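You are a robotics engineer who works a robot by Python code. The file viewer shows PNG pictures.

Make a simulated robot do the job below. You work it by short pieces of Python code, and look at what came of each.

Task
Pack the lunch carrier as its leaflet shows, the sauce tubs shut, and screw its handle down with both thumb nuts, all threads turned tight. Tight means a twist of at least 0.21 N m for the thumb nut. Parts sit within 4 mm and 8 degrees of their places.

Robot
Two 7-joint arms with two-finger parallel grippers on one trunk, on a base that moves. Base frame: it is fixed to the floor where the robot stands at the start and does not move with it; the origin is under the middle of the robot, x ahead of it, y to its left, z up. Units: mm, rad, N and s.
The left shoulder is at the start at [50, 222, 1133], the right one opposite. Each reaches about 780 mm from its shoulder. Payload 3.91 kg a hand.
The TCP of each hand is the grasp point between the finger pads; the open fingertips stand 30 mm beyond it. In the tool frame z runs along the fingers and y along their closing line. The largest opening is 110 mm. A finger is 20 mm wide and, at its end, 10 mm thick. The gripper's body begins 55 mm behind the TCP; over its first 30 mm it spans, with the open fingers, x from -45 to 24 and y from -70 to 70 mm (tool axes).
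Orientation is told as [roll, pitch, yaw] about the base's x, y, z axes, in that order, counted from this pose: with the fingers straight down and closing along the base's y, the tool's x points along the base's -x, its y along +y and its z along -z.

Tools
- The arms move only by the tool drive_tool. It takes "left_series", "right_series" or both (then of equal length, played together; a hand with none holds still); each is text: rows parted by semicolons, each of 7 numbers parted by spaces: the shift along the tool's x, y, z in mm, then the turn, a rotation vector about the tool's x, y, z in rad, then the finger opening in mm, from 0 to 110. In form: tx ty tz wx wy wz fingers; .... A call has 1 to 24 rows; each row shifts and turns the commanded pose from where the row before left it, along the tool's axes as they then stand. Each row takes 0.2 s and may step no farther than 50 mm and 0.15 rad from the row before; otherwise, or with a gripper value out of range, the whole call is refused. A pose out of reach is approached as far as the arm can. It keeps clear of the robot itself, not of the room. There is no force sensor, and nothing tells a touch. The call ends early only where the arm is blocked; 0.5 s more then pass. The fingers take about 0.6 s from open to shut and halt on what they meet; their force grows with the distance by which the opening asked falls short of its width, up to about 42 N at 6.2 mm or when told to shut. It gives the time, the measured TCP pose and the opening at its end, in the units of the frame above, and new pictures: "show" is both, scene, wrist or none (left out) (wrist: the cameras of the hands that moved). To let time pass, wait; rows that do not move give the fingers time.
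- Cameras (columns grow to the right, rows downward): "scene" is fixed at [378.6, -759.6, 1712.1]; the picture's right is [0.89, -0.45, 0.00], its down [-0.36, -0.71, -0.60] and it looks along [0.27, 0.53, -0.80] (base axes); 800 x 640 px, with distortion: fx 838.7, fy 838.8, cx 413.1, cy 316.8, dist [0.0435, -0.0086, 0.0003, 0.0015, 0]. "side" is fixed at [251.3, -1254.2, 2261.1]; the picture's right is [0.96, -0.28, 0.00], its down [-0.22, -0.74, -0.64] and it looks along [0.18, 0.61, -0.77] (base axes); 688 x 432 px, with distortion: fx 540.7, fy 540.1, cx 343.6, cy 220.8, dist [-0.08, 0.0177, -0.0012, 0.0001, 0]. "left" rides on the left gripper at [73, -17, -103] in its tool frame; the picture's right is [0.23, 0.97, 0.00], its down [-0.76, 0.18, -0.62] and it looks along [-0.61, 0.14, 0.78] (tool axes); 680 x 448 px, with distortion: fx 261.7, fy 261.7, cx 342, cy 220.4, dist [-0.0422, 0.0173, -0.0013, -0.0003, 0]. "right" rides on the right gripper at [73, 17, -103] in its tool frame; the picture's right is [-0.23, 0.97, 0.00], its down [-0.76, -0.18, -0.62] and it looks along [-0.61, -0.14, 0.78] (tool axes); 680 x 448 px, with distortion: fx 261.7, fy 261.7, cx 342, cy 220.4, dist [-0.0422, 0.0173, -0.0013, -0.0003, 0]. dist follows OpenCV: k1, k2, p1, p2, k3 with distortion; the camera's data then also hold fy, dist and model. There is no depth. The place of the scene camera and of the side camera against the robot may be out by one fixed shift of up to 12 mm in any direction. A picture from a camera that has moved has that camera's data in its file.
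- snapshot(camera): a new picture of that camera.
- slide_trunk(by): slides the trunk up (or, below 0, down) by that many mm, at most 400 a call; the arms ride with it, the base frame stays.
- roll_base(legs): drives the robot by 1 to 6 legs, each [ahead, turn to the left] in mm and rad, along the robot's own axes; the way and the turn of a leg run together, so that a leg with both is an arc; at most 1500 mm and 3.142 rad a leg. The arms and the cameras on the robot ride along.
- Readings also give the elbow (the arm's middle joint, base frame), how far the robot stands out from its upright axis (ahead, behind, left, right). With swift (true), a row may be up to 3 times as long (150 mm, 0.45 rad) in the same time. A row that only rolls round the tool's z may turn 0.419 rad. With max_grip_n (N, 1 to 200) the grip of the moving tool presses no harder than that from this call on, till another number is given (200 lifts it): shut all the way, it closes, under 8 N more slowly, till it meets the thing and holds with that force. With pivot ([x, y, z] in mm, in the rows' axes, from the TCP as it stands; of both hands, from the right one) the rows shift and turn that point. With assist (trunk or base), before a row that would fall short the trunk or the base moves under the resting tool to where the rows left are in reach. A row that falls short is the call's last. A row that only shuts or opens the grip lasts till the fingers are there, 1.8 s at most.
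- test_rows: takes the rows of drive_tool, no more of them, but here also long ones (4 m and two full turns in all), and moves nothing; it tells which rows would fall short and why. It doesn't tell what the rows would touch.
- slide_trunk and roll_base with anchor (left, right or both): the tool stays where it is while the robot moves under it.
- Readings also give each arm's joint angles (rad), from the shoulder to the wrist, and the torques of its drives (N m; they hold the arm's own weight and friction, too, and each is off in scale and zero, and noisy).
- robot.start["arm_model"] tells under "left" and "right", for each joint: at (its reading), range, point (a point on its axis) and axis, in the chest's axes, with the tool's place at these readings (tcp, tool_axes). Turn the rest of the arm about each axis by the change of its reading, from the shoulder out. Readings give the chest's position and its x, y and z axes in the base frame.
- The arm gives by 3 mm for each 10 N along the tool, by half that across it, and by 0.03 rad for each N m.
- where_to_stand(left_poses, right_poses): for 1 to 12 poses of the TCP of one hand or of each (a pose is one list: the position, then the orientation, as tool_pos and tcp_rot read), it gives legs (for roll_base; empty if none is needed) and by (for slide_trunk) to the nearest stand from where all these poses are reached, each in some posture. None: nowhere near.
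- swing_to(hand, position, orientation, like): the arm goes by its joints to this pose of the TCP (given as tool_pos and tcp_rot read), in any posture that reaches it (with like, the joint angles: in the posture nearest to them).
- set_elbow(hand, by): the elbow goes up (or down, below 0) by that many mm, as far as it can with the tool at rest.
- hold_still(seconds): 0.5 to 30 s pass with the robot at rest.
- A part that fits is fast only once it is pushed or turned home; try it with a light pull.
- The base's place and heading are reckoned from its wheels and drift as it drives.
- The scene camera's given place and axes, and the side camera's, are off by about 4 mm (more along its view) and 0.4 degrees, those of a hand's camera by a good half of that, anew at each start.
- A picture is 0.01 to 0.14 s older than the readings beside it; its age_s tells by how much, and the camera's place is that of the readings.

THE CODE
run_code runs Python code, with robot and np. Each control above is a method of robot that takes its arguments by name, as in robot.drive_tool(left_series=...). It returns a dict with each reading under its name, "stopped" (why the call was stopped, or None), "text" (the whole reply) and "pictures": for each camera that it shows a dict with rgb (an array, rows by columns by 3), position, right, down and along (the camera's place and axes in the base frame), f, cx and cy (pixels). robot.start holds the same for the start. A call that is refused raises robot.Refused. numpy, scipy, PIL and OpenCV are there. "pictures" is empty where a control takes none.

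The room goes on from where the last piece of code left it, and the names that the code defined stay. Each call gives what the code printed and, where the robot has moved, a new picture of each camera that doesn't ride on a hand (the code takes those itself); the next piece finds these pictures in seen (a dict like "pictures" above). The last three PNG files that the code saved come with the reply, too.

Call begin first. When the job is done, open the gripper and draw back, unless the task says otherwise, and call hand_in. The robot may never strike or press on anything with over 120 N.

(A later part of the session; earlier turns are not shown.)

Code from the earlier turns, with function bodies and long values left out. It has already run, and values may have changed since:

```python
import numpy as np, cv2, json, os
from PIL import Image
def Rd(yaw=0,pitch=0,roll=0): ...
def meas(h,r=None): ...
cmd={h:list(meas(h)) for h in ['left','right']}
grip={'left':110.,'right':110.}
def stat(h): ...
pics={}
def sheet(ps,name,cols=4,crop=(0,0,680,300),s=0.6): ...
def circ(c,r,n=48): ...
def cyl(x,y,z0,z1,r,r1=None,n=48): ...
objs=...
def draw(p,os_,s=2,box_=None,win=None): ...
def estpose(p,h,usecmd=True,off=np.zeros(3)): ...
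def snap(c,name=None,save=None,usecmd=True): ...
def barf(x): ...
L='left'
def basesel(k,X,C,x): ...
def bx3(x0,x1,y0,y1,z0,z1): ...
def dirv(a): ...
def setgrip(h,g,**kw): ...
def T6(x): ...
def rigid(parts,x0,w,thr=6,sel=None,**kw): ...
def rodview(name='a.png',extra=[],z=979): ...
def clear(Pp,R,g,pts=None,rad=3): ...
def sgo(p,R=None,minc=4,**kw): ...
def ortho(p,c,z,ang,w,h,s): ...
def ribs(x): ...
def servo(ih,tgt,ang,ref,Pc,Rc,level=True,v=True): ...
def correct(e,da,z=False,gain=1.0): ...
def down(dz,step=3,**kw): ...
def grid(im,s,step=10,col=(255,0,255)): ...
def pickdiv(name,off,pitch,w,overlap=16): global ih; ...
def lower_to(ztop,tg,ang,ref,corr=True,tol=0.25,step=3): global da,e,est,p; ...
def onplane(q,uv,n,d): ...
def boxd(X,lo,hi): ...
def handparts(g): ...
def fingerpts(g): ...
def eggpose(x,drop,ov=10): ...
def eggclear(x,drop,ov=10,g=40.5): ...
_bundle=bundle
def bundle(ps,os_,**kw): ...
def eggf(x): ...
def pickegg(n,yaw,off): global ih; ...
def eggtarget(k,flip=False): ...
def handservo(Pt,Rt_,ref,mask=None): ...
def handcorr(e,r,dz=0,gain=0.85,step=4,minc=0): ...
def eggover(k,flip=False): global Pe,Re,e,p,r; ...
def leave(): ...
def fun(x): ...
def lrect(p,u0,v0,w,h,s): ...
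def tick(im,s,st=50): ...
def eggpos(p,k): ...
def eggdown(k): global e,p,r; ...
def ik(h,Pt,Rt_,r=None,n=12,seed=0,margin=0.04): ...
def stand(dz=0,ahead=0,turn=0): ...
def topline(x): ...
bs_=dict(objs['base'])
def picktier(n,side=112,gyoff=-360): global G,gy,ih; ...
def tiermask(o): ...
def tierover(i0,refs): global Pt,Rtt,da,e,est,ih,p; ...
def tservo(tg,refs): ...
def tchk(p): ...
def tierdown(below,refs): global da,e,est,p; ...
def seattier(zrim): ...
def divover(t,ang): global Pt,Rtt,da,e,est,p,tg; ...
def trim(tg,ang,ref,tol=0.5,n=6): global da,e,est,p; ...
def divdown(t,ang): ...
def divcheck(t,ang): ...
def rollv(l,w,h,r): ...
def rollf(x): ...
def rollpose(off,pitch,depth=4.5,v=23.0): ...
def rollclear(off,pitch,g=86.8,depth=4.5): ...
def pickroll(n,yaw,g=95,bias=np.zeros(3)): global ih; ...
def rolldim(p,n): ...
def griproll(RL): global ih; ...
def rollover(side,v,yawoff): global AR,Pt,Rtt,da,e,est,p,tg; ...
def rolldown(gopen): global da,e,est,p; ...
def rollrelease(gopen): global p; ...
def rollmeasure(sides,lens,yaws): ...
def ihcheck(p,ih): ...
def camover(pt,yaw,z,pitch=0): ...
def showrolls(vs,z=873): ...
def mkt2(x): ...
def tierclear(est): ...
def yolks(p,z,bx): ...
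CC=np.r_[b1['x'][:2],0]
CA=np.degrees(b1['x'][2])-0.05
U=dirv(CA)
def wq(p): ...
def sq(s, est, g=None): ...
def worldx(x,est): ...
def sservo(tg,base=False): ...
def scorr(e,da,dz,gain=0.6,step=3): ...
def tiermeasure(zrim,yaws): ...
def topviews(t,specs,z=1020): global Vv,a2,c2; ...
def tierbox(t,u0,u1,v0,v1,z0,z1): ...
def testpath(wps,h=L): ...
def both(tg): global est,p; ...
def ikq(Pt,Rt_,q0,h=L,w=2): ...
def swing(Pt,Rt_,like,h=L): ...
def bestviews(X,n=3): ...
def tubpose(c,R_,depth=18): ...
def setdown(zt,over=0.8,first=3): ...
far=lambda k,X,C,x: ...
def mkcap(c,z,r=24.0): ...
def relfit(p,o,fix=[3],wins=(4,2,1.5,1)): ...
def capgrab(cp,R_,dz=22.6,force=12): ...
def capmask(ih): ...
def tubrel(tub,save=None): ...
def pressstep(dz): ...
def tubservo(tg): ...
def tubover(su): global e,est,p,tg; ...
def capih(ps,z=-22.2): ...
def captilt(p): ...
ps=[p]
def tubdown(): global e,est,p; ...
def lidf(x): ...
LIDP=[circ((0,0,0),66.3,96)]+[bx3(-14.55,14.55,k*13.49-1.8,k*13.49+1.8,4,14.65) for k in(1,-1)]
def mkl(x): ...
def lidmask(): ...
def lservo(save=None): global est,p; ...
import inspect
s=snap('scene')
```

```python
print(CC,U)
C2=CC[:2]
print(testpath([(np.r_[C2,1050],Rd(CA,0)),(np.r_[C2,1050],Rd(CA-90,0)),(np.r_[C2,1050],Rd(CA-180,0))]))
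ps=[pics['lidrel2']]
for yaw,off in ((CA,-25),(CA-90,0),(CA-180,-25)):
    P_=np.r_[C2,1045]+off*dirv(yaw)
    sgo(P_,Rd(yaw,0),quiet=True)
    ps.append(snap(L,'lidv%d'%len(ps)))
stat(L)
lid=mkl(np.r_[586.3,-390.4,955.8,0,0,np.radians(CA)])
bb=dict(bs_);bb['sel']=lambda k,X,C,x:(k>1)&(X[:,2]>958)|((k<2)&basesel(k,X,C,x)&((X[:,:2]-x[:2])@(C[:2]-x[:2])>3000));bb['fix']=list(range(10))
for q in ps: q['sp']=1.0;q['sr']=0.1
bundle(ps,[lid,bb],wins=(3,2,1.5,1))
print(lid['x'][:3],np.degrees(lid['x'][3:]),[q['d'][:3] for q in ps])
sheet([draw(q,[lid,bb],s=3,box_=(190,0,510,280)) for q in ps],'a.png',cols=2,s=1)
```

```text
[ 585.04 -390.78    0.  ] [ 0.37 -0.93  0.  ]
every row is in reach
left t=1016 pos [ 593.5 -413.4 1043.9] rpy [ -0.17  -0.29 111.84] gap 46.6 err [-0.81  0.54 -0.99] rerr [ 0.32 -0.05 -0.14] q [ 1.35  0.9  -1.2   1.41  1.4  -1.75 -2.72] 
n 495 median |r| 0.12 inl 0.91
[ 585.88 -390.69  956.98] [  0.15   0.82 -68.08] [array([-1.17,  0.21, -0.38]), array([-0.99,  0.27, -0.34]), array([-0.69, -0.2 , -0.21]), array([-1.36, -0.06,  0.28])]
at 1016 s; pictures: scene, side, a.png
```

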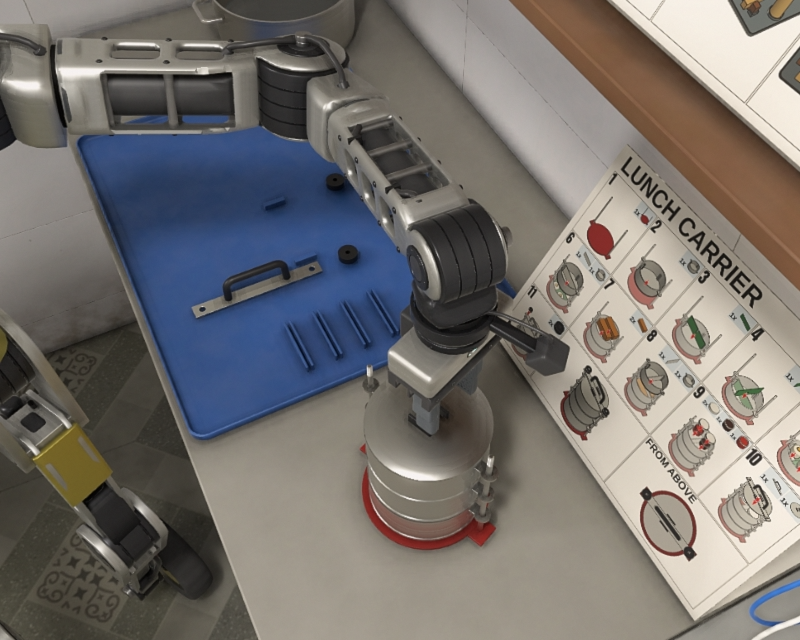

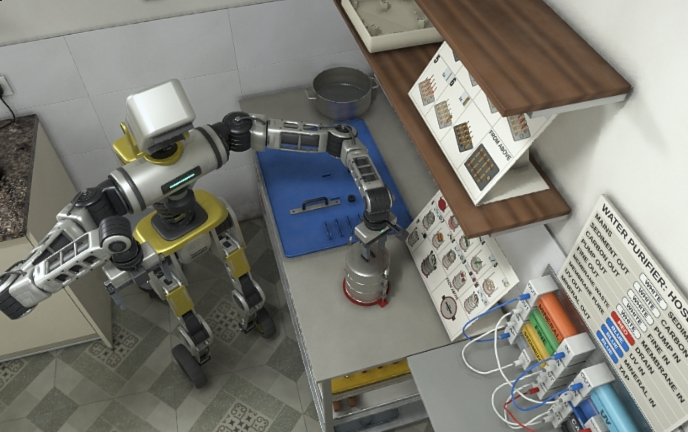

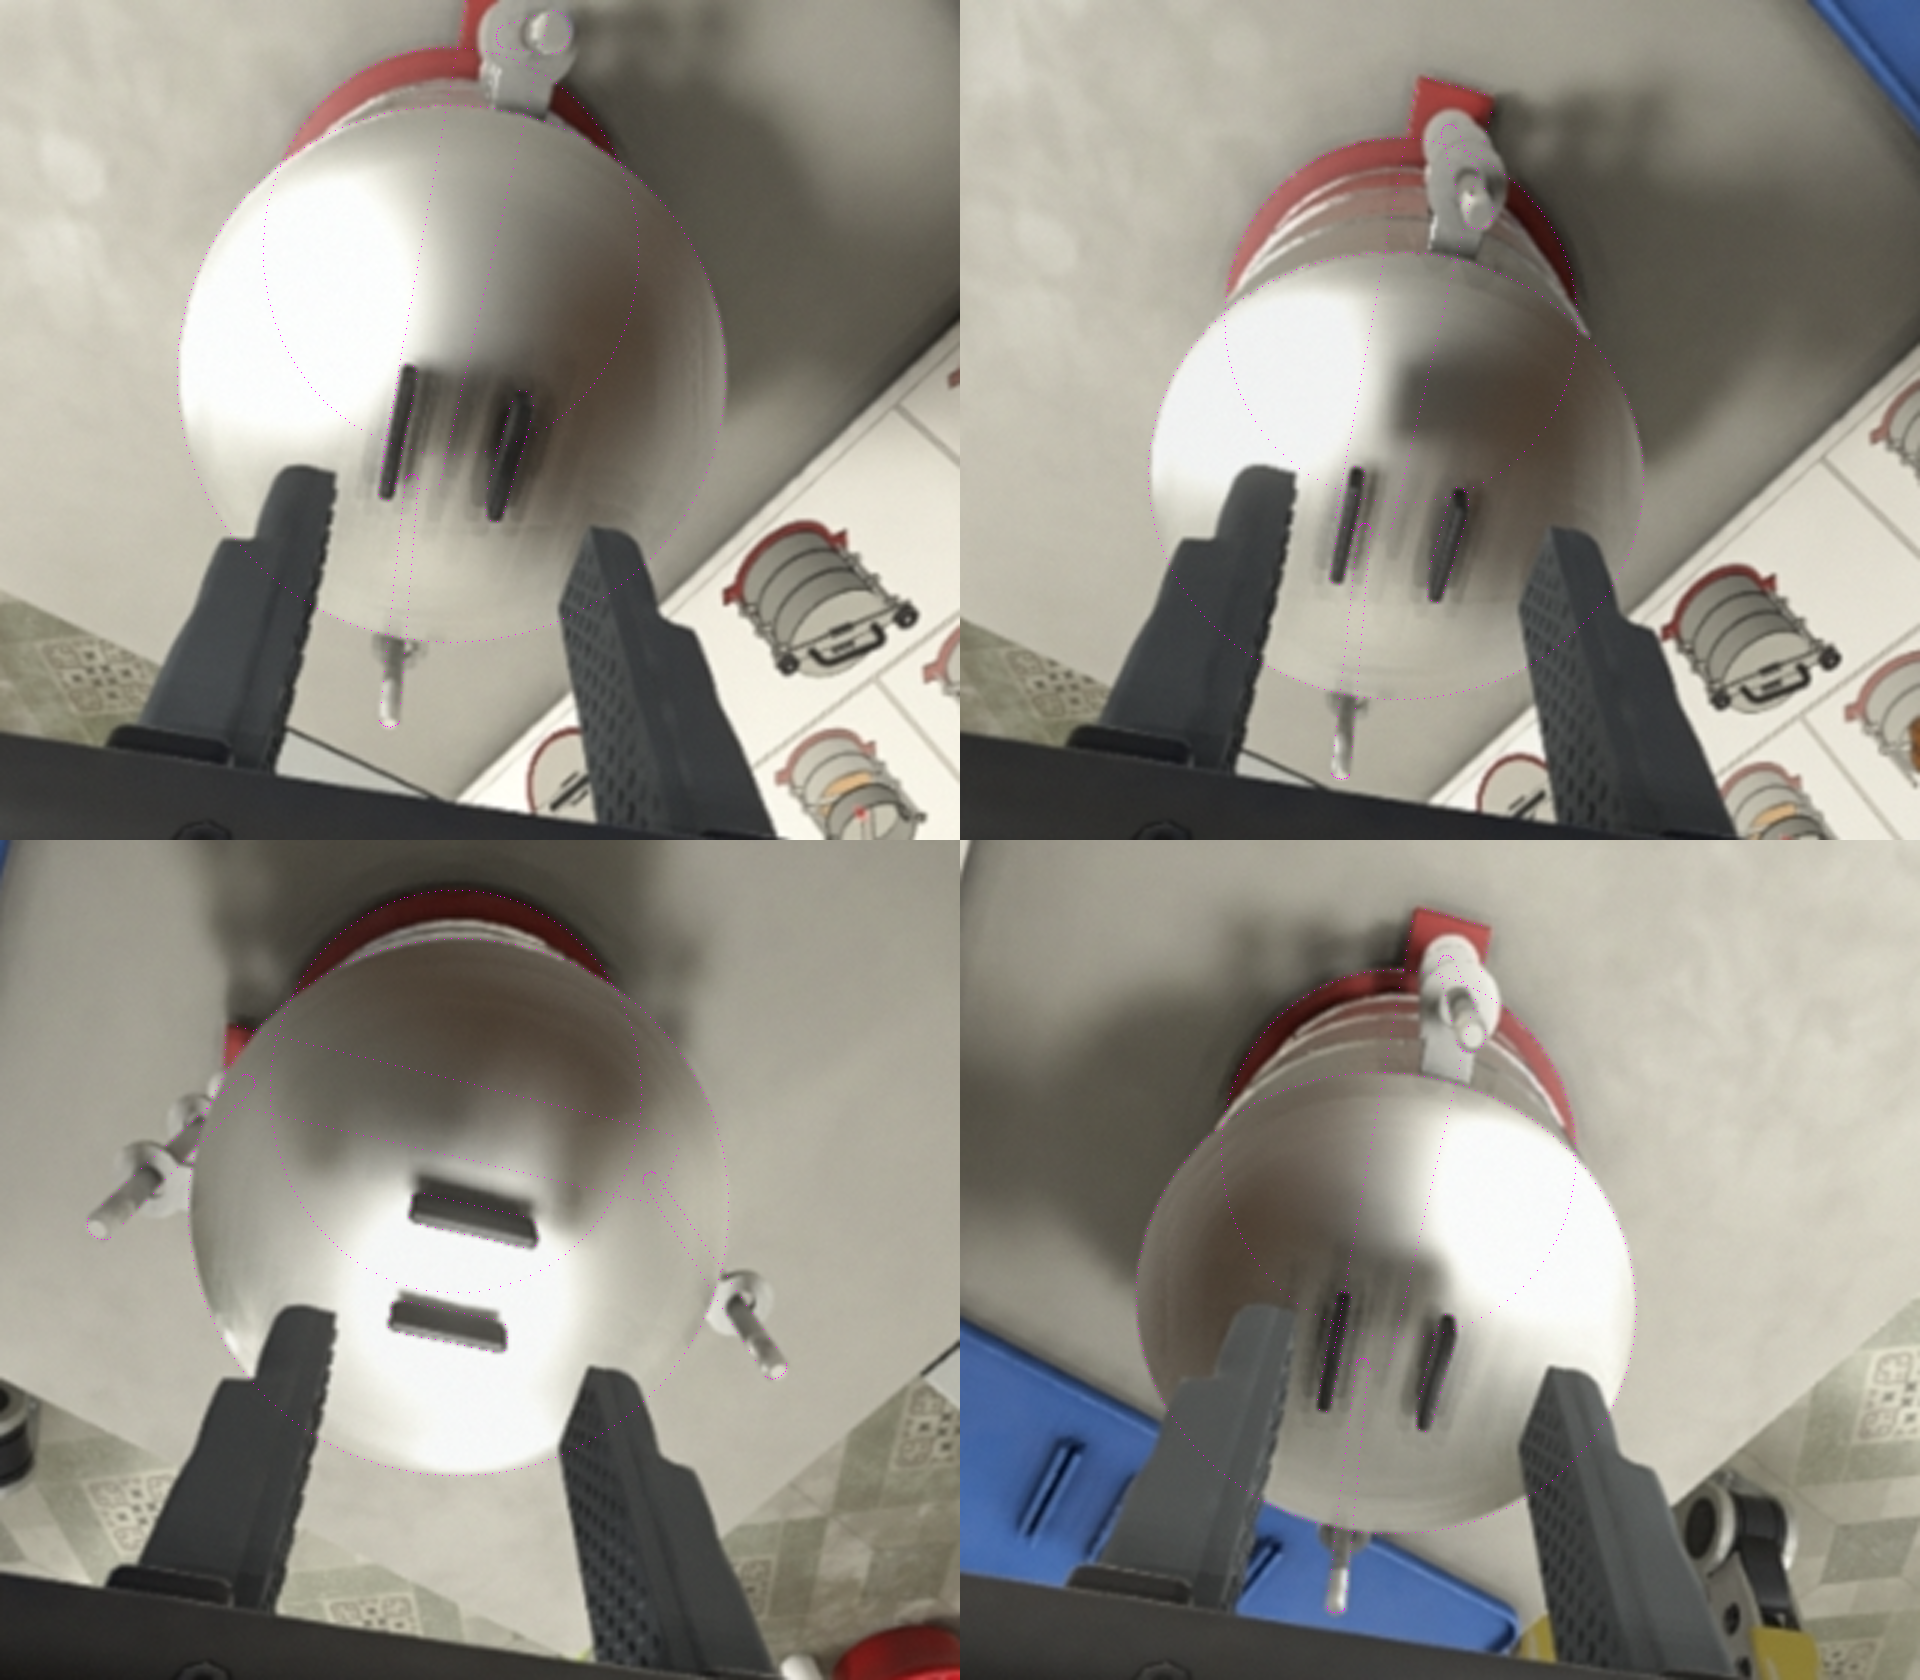

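```python
def lid2f(x):
    R=T6(x[:6]);P_=[cyl(0,0,-x[7],0,x[6],n=96)]+[bx3(-x[8],x[8],k*x[9],k*x[10],4,x[11]) for k in(1,-1)]
    return [V@R.T+x[:3] for V in P_]
l2=dict(x=np.r_[lid['x'],66.3,1.5,14.55,11.69,15.29,14.65],f=lid2f,w=[(1,0,-1),None,None],thr=6,sel=lambda k,X,C,x:(X[:,2]>x[2]+10) if k else np.ones(len(X),bool))
s=snap('scene');s['mask']=sq(s,estpose(ps[-1],L,False))['mask']
for w in ([(1,0,-1),None,None],None):
  for fix in ([7],[]):
    l2['x']=np.r_[lid['x'],66.3,1.5,14.55,11.69,15.29,14.65];l2['fix']=fix;l2['w']=w
    bundle(ps+[s],[l2,bb],wins=(2,1.5,1))
    print(l2['x'][:3],np.degrees(l2['x'][3:6]),l2['x'][6:])
print(objs['lid']['x']); print(Rd(0,30)[:,2])
Image.fromarray(draw(s,[l2],s=7,box_=(340,350,520,560))).save('a.png')
```

```text
n 596 median |r| 0.126 inl 0.91
[ 586.   -390.78  961.42] [ -0.1    1.03 -68.3 ] [62.88  1.5  14.42 11.73 15.07 10.63]
n 596 median |r| 0.126 inl 0.91
[ 586.   -390.79  961.41] [ -0.1    1.03 -68.3 ] [62.89  1.5  14.42 11.73 15.07 10.63]
n 1301 median |r| 0.166 inl 0.9
[ 586.16 -390.55  957.83] [ -0.11   0.06 -68.05] [65.92  1.5  14.49 11.72 15.1  14.83]
n 1302 median |r| 0.157 inl 0.92
[ 586.1  -390.68  957.08] [ -0.07   0.03 -68.05] [66.13 -0.41 14.54 11.74 15.14 15.03]
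[517.51  64.24 811.33  66.26]
[-0.5   0.   -0.87]
at 1016 s; pictures: a.png
```

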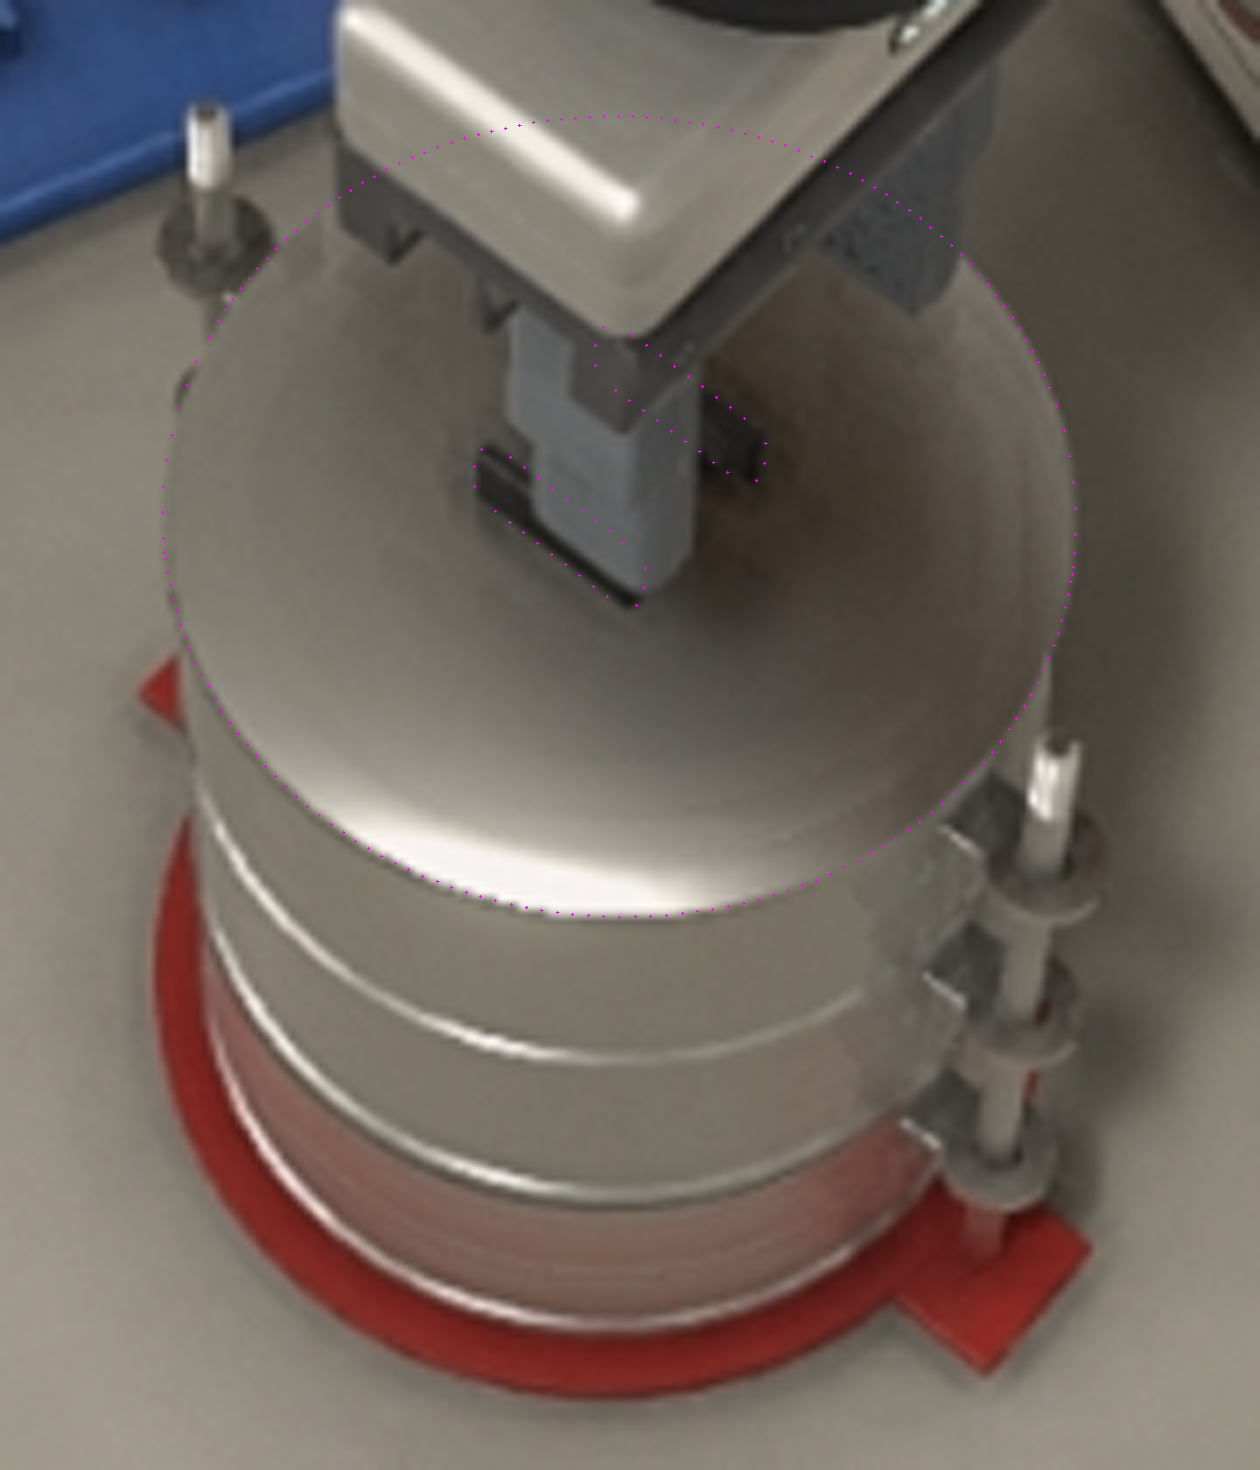

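```python
yaw=-30
Pv=np.r_[C2,955]-125*dirv(yaw)
path=[(np.r_[C2,1060],Rd(CA-90)),(np.r_[C2,1060],Rd(CA)),(np.r_[C2,1060]-60*dirv(0),Rd(-10)),(np.r_[C2,1040]-130*dirv(0),Rd(0,-35)),(np.r_[C2,950]-130*dirv(0),Rd(0,-35))]
print(testpath(path))
th=np.arange(0,360,3);pts=np.vstack([np.c_[C2[0]+66.3*np.cos(np.radians(th)),C2[1]+66.3*np.sin(np.radians(th)),np.full(len(th),z)] for z in range(810,960,5)])
print([ (clear(P_,R_,46,pts,0),clear(P_,R_,46)) for P_,R_ in path])
```

```text
every row is in reach
[(('f1', np.float64(75.0)), ('f1', np.float64(51.0))), (('f1', np.float64(75.0)), ('f1', np.float64(66.0))), (('f1', np.float64(75.0)), ('f1', np.float64(51.0))), (('f1', np.float64(76.2)), ('f1', np.float64(77.0))), (('f1', np.float64(27.8)), ('f1', np.float64(50.9)))]
at 1016 s; pictures: scene, side
```

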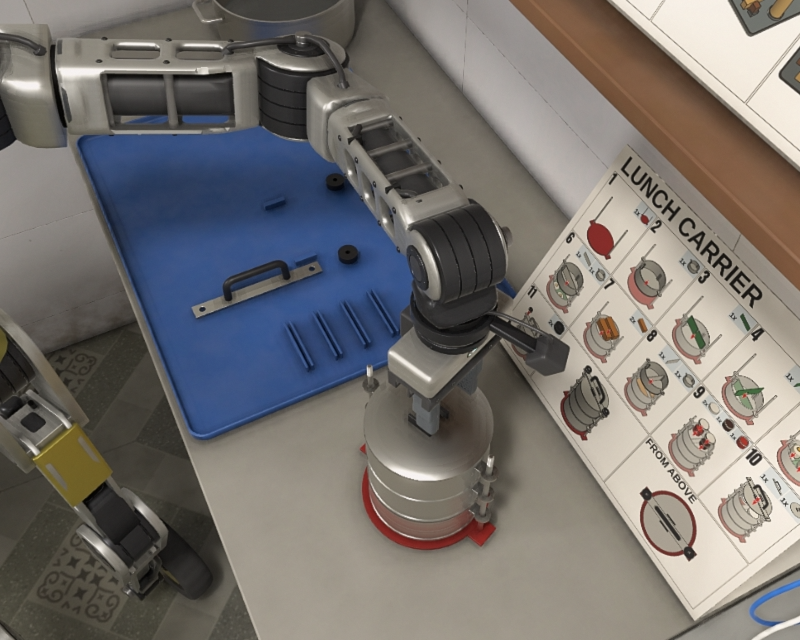

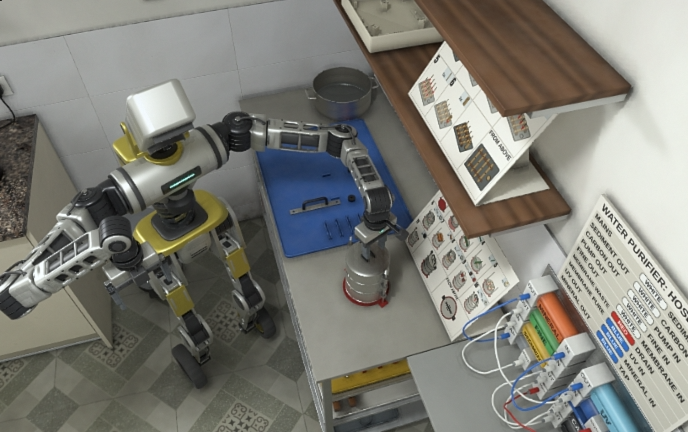

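```python
for P_,R_ in path: sgo(P_,R_,quiet=True,g=80 if P_[2]<1050 else 46)
stat(L)
p=snap(L,'seam1')
Image.fromarray(cv2.resize(p['rgb'][40:300,180:520],None,fx=5,fy=5,interpolation=cv2.INTER_CUBIC)).save('a.png')
```

```text
left t=1027 pos [ 453.9 -389.9  948.1] rpy [ -0.17 -35.18  -0.11] gap 80.3 err [-1.08  0.81 -1.82] rerr [-0.14 -0.17 -0.2 ] q [ 1.49  0.62 -1.88  1.92  1.01 -1.75  2.51]
at 1027 s; pictures: scene, side, a.png
```

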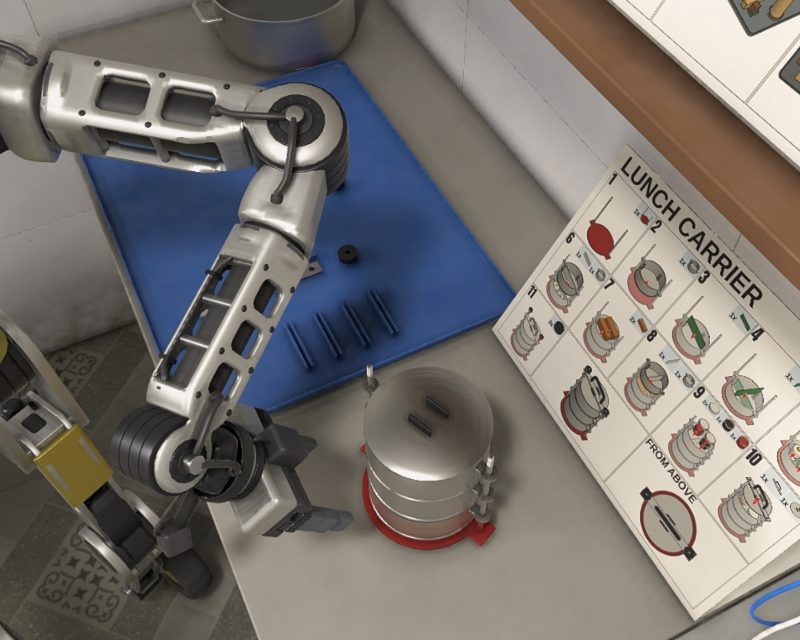

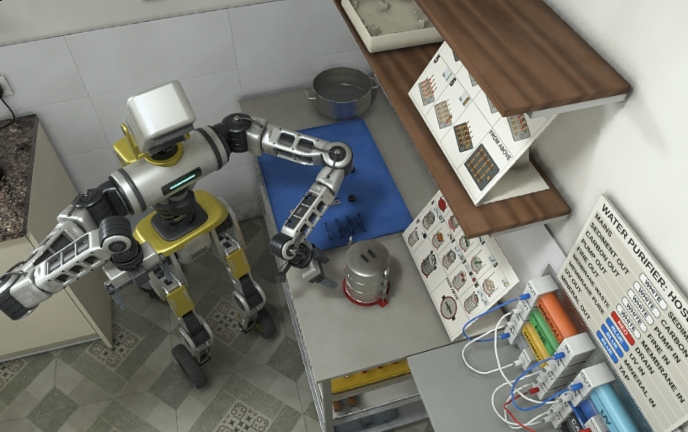

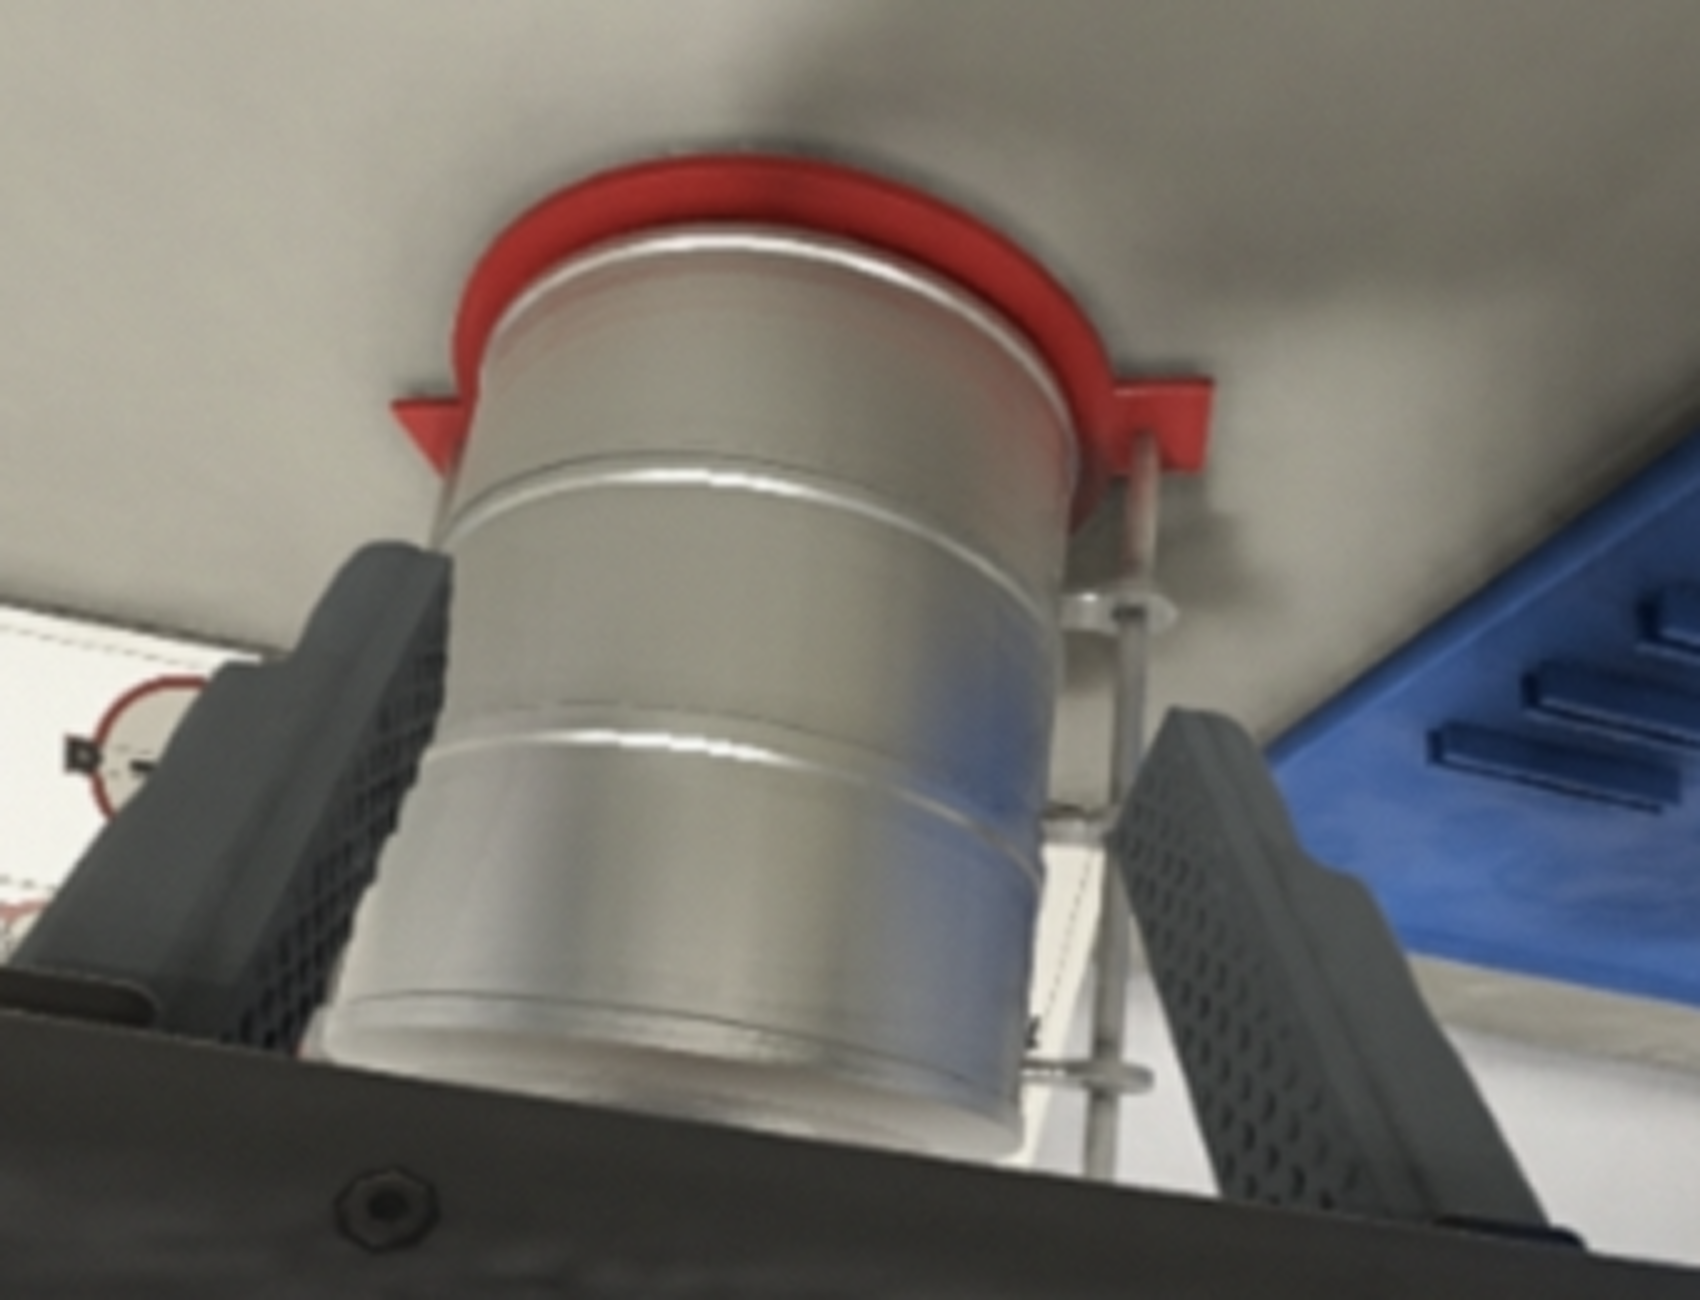

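```python
path=[(np.r_[C2,1040]-130*dirv(0),Rd(0,-35)),(np.array([520,-300,1060.]),Rd(-20)),(np.array([560,-150,1020.]),Rd(-10)),(np.array([540,-30,920.]),Rd(0))]
print(testpath(path))
for P_,R_ in path: sgo(P_,R_,quiet=True,g=60)
stat(L)
p=snap(L,'bar0',save='a.png')
```

```text
every row is in reach
left t=1033 pos [541.  -29.3 919.3] rpy [-0.   -0.17 -0.06] gap 60.3 err [ 0.93  0.67 -0.65] rerr [ 0.   -0.16 -0.05] q [ 1.57  2.29 -2.07  2.34  1.21 -1.22  1.26]
at 1033 s; pictures: scene, side, a.png
```

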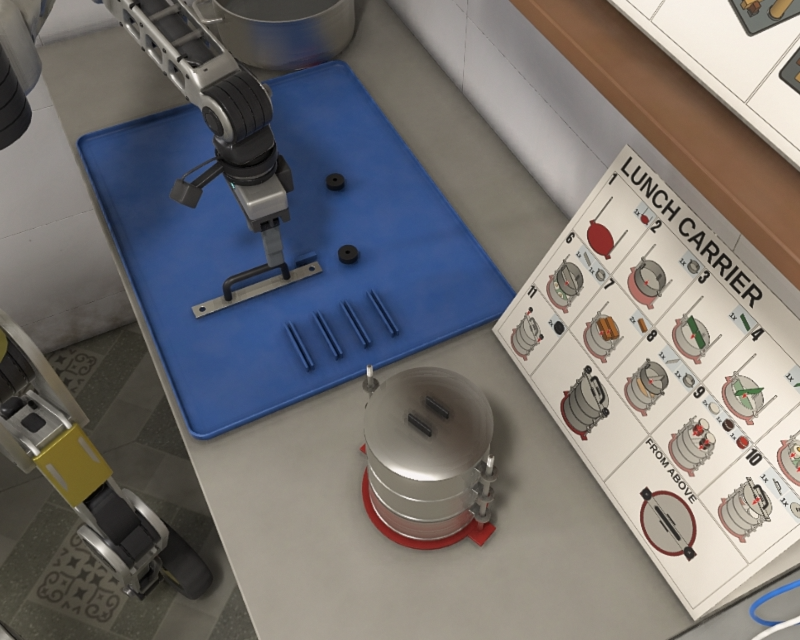

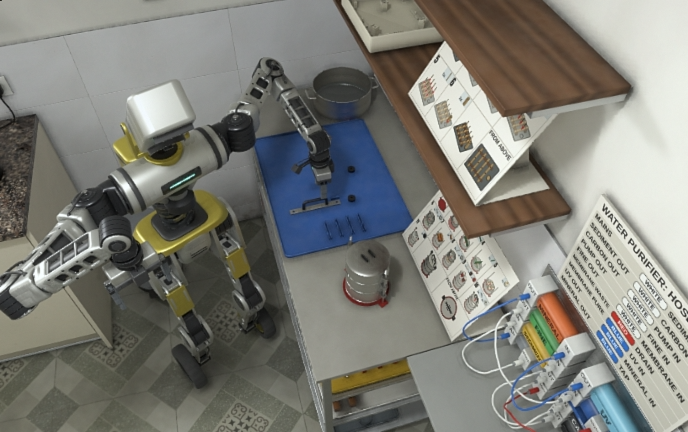

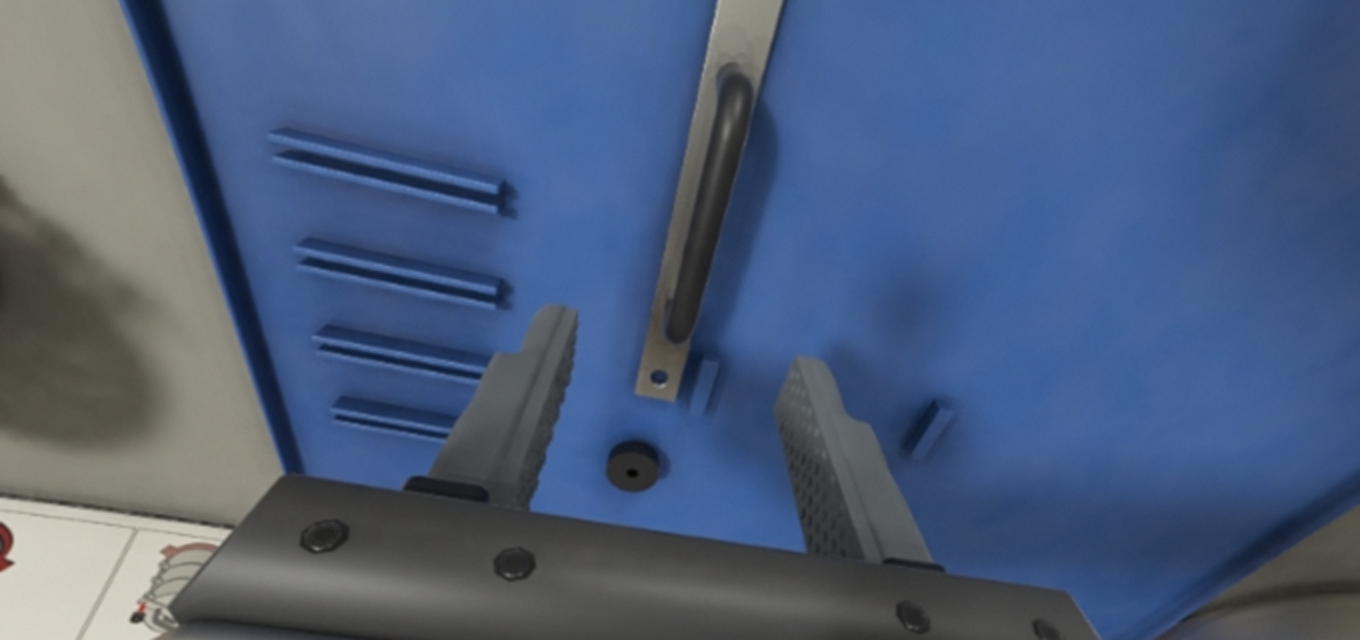

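```python
path=[(np.array([500,-30,900.]),Rd(0)),(np.array([517,-30,900.]),Rd(-90)),(np.array([517,30,900.]),Rd(-90)),(np.array([545,-30,900.]),Rd(-170))]
print(testpath(path))
pb=[pics['bar0']]
for i,(P_,R_) in enumerate(path):
    sgo(P_,R_,quiet=True,g=80);pb.append(snap(L,'bar%d'%(i+1)))
stat(L)
sheet([cv2.resize(q['rgb'][:300,140:560],None,fx=2.2,fy=2.2,interpolation=cv2.INTER_CUBIC) for q in pb[1:]],'a.png',cols=2,s=1)
```

```text
every row is in reach
left t=1041 pos [545.1 -29.5 898.7] rpy [   0.17   -0.06 -170.4 ] gap 80.3 err [ 0.08  0.49 -1.21] rerr [-0.17  0.03 -0.39] q [ 0.9   2.06 -1.8   2.27  1.22 -0.74 -1.5 ]
at 1041 s; pictures: scene, side, a.png
```

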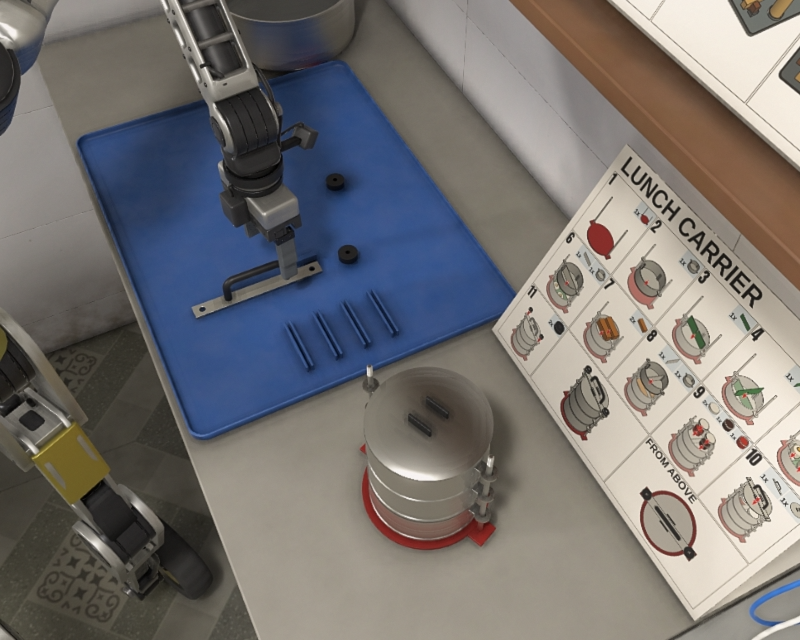

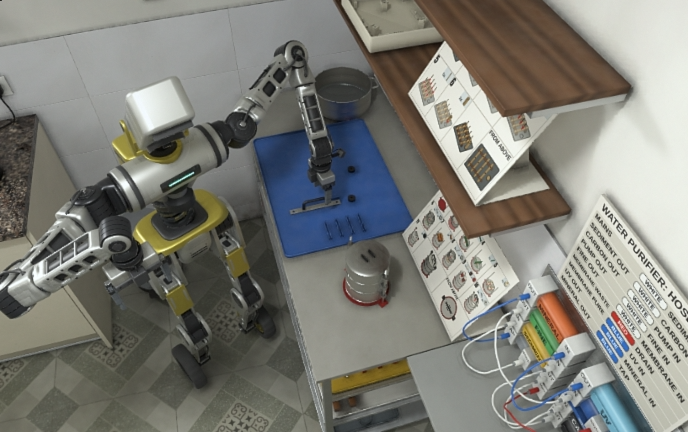

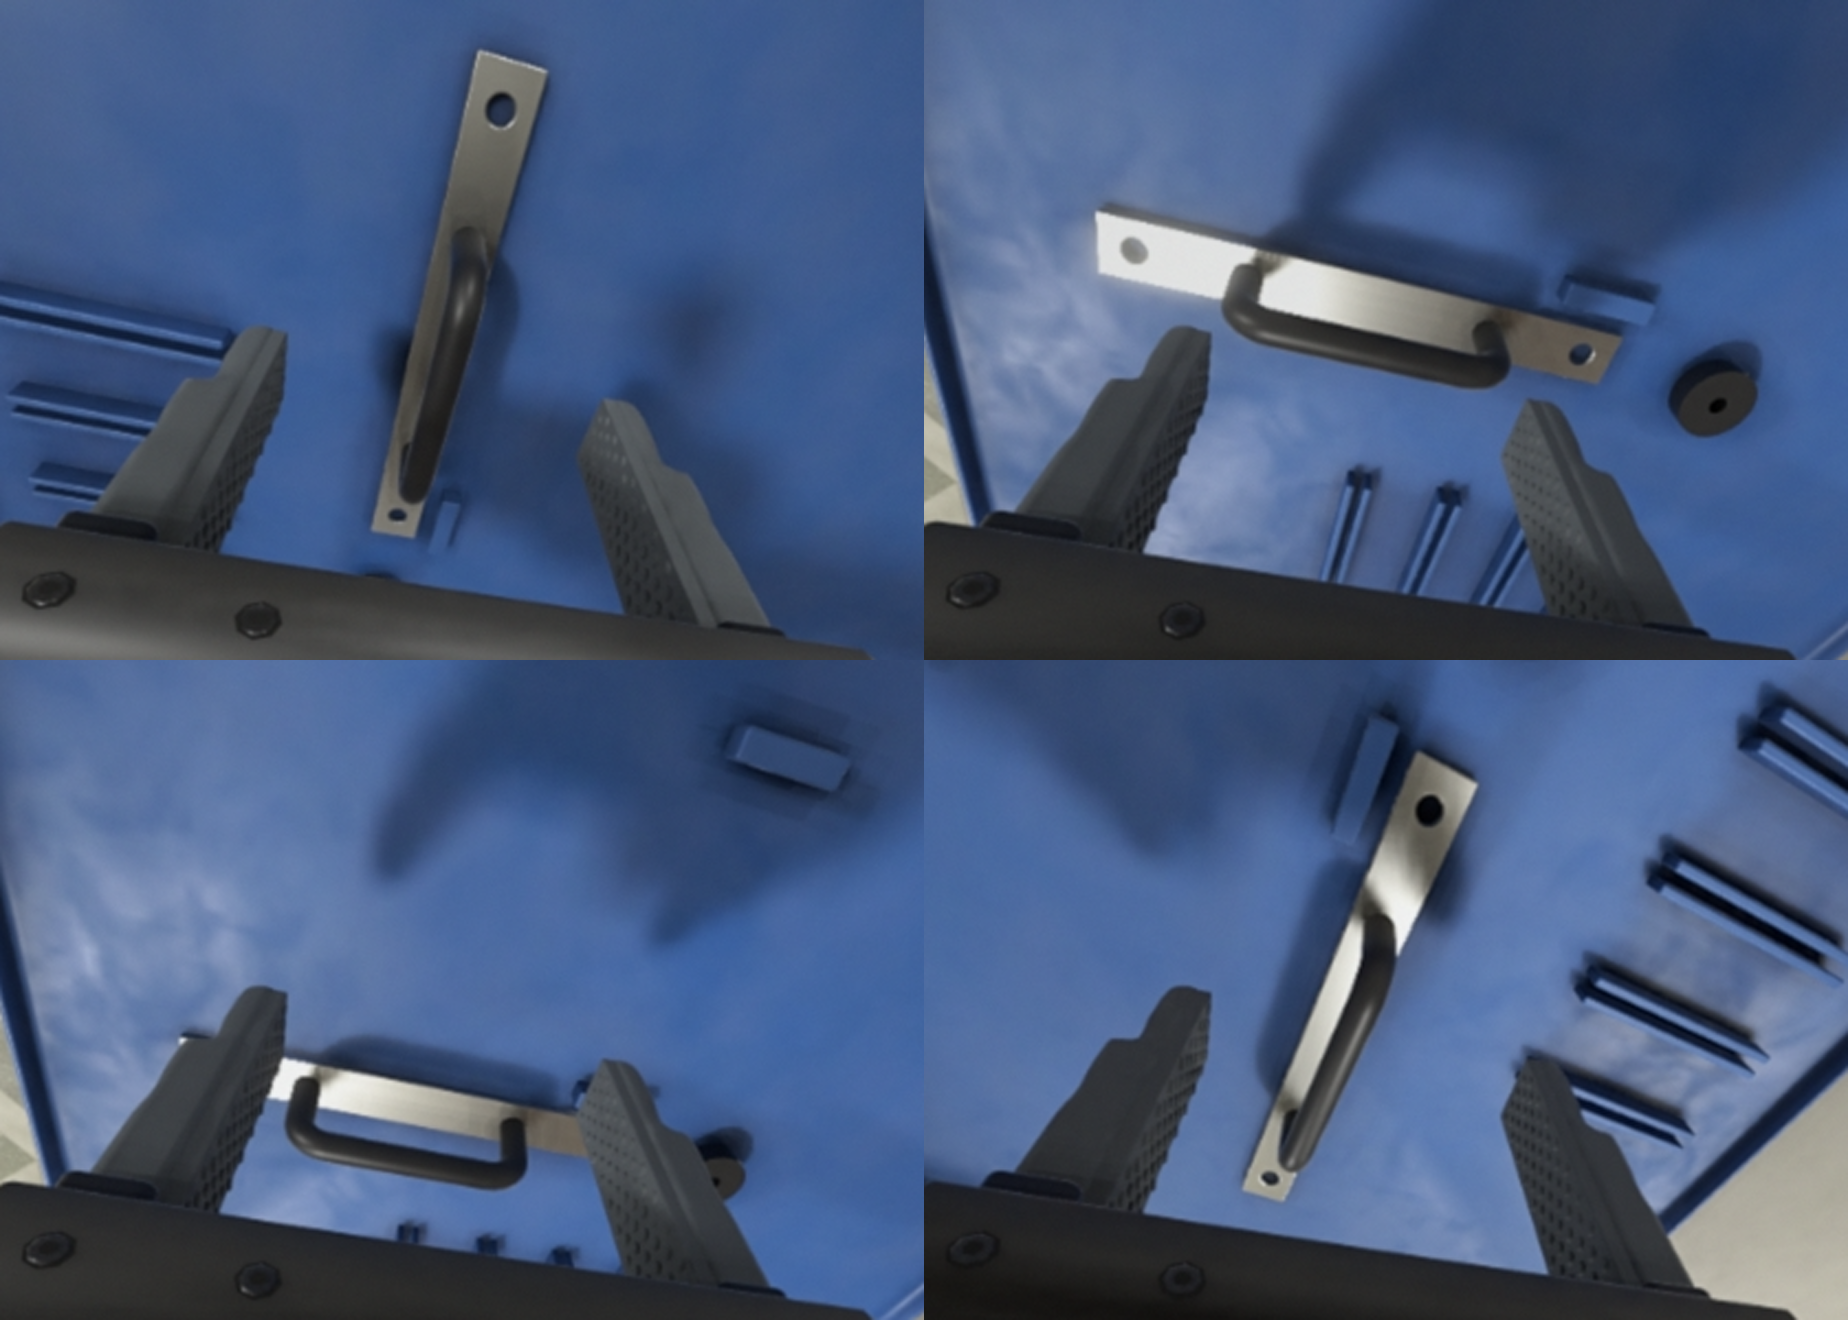

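```python
def xcyl(x0,x1,z,r,n=24):
    a=np.arange(n)*2*np.pi/n;return np.vstack([np.c_[np.full(n,x),r*np.cos(a),z+r*np.sin(a)] for x in(x0,x1)])
def barparts(l,w,t,Lh,rh,hz,hr):
    return [bx3(-l/2,l/2,-w/2,w/2,-t,0),circ((Lh,0,0),rh,24),circ((-Lh,0,0),rh,24),xcyl(-28,28,hz,hr)]
def bar2f(x):
    R=T6(x[:6]);return [V@R.T+x[:3] for V in barparts(*x[6:])]
def barsel_local(k,X,C):
    if k==0: return (X[:,2]>-1)&(np.abs(X[:,0])>55)
    if k==3: return np.abs(X[:,0])<26
    return np.ones(len(X),bool)
b2=dict(x=np.array([517.6,-27.4,809.2,0,0,-0.009,182.7,20.5,4,79,4.03,29,5.]),f=bar2f,w=[(1,0,-1),None,None,None],thr=6,fix=[3,4,8],
   sel=lambda k,X,C,x:barsel_local(k,(X-x[:3])@T6(x),(C-x[:3])@T6(x)))
for q in pb: q['sp']=0.6;q['sr']=0.1
bundle(pb,[b2],wins=(4,3,2,1.5,1))
print(b2['x'][:3],np.degrees(b2['x'][3:6]),b2['x'][6:]);print([q['d'][:3] for q in pb])
sheet([draw(q,[b2],s=3,box_=(240,0,560,260)) for q in pb[1:]],'a.png',cols=2,s=1)
```

```text
n 622 median |r| 0.133 inl 0.96
[518.21 -27.81 809.68] [ 0.   0.  -0.5] [182.17  20.55   4.    78.98   4.11  35.29   5.1 ]
[array([0.07, 0.06, 0.11]), array([-0.18,  0.22, -0.3 ]), array([ 0.08, -0.26,  0.29]), array([ 0.  ,  0.08, -0.16]), array([ 0.02, -0.1 ,  0.06])]
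at 1041 s; pictures: a.png
```

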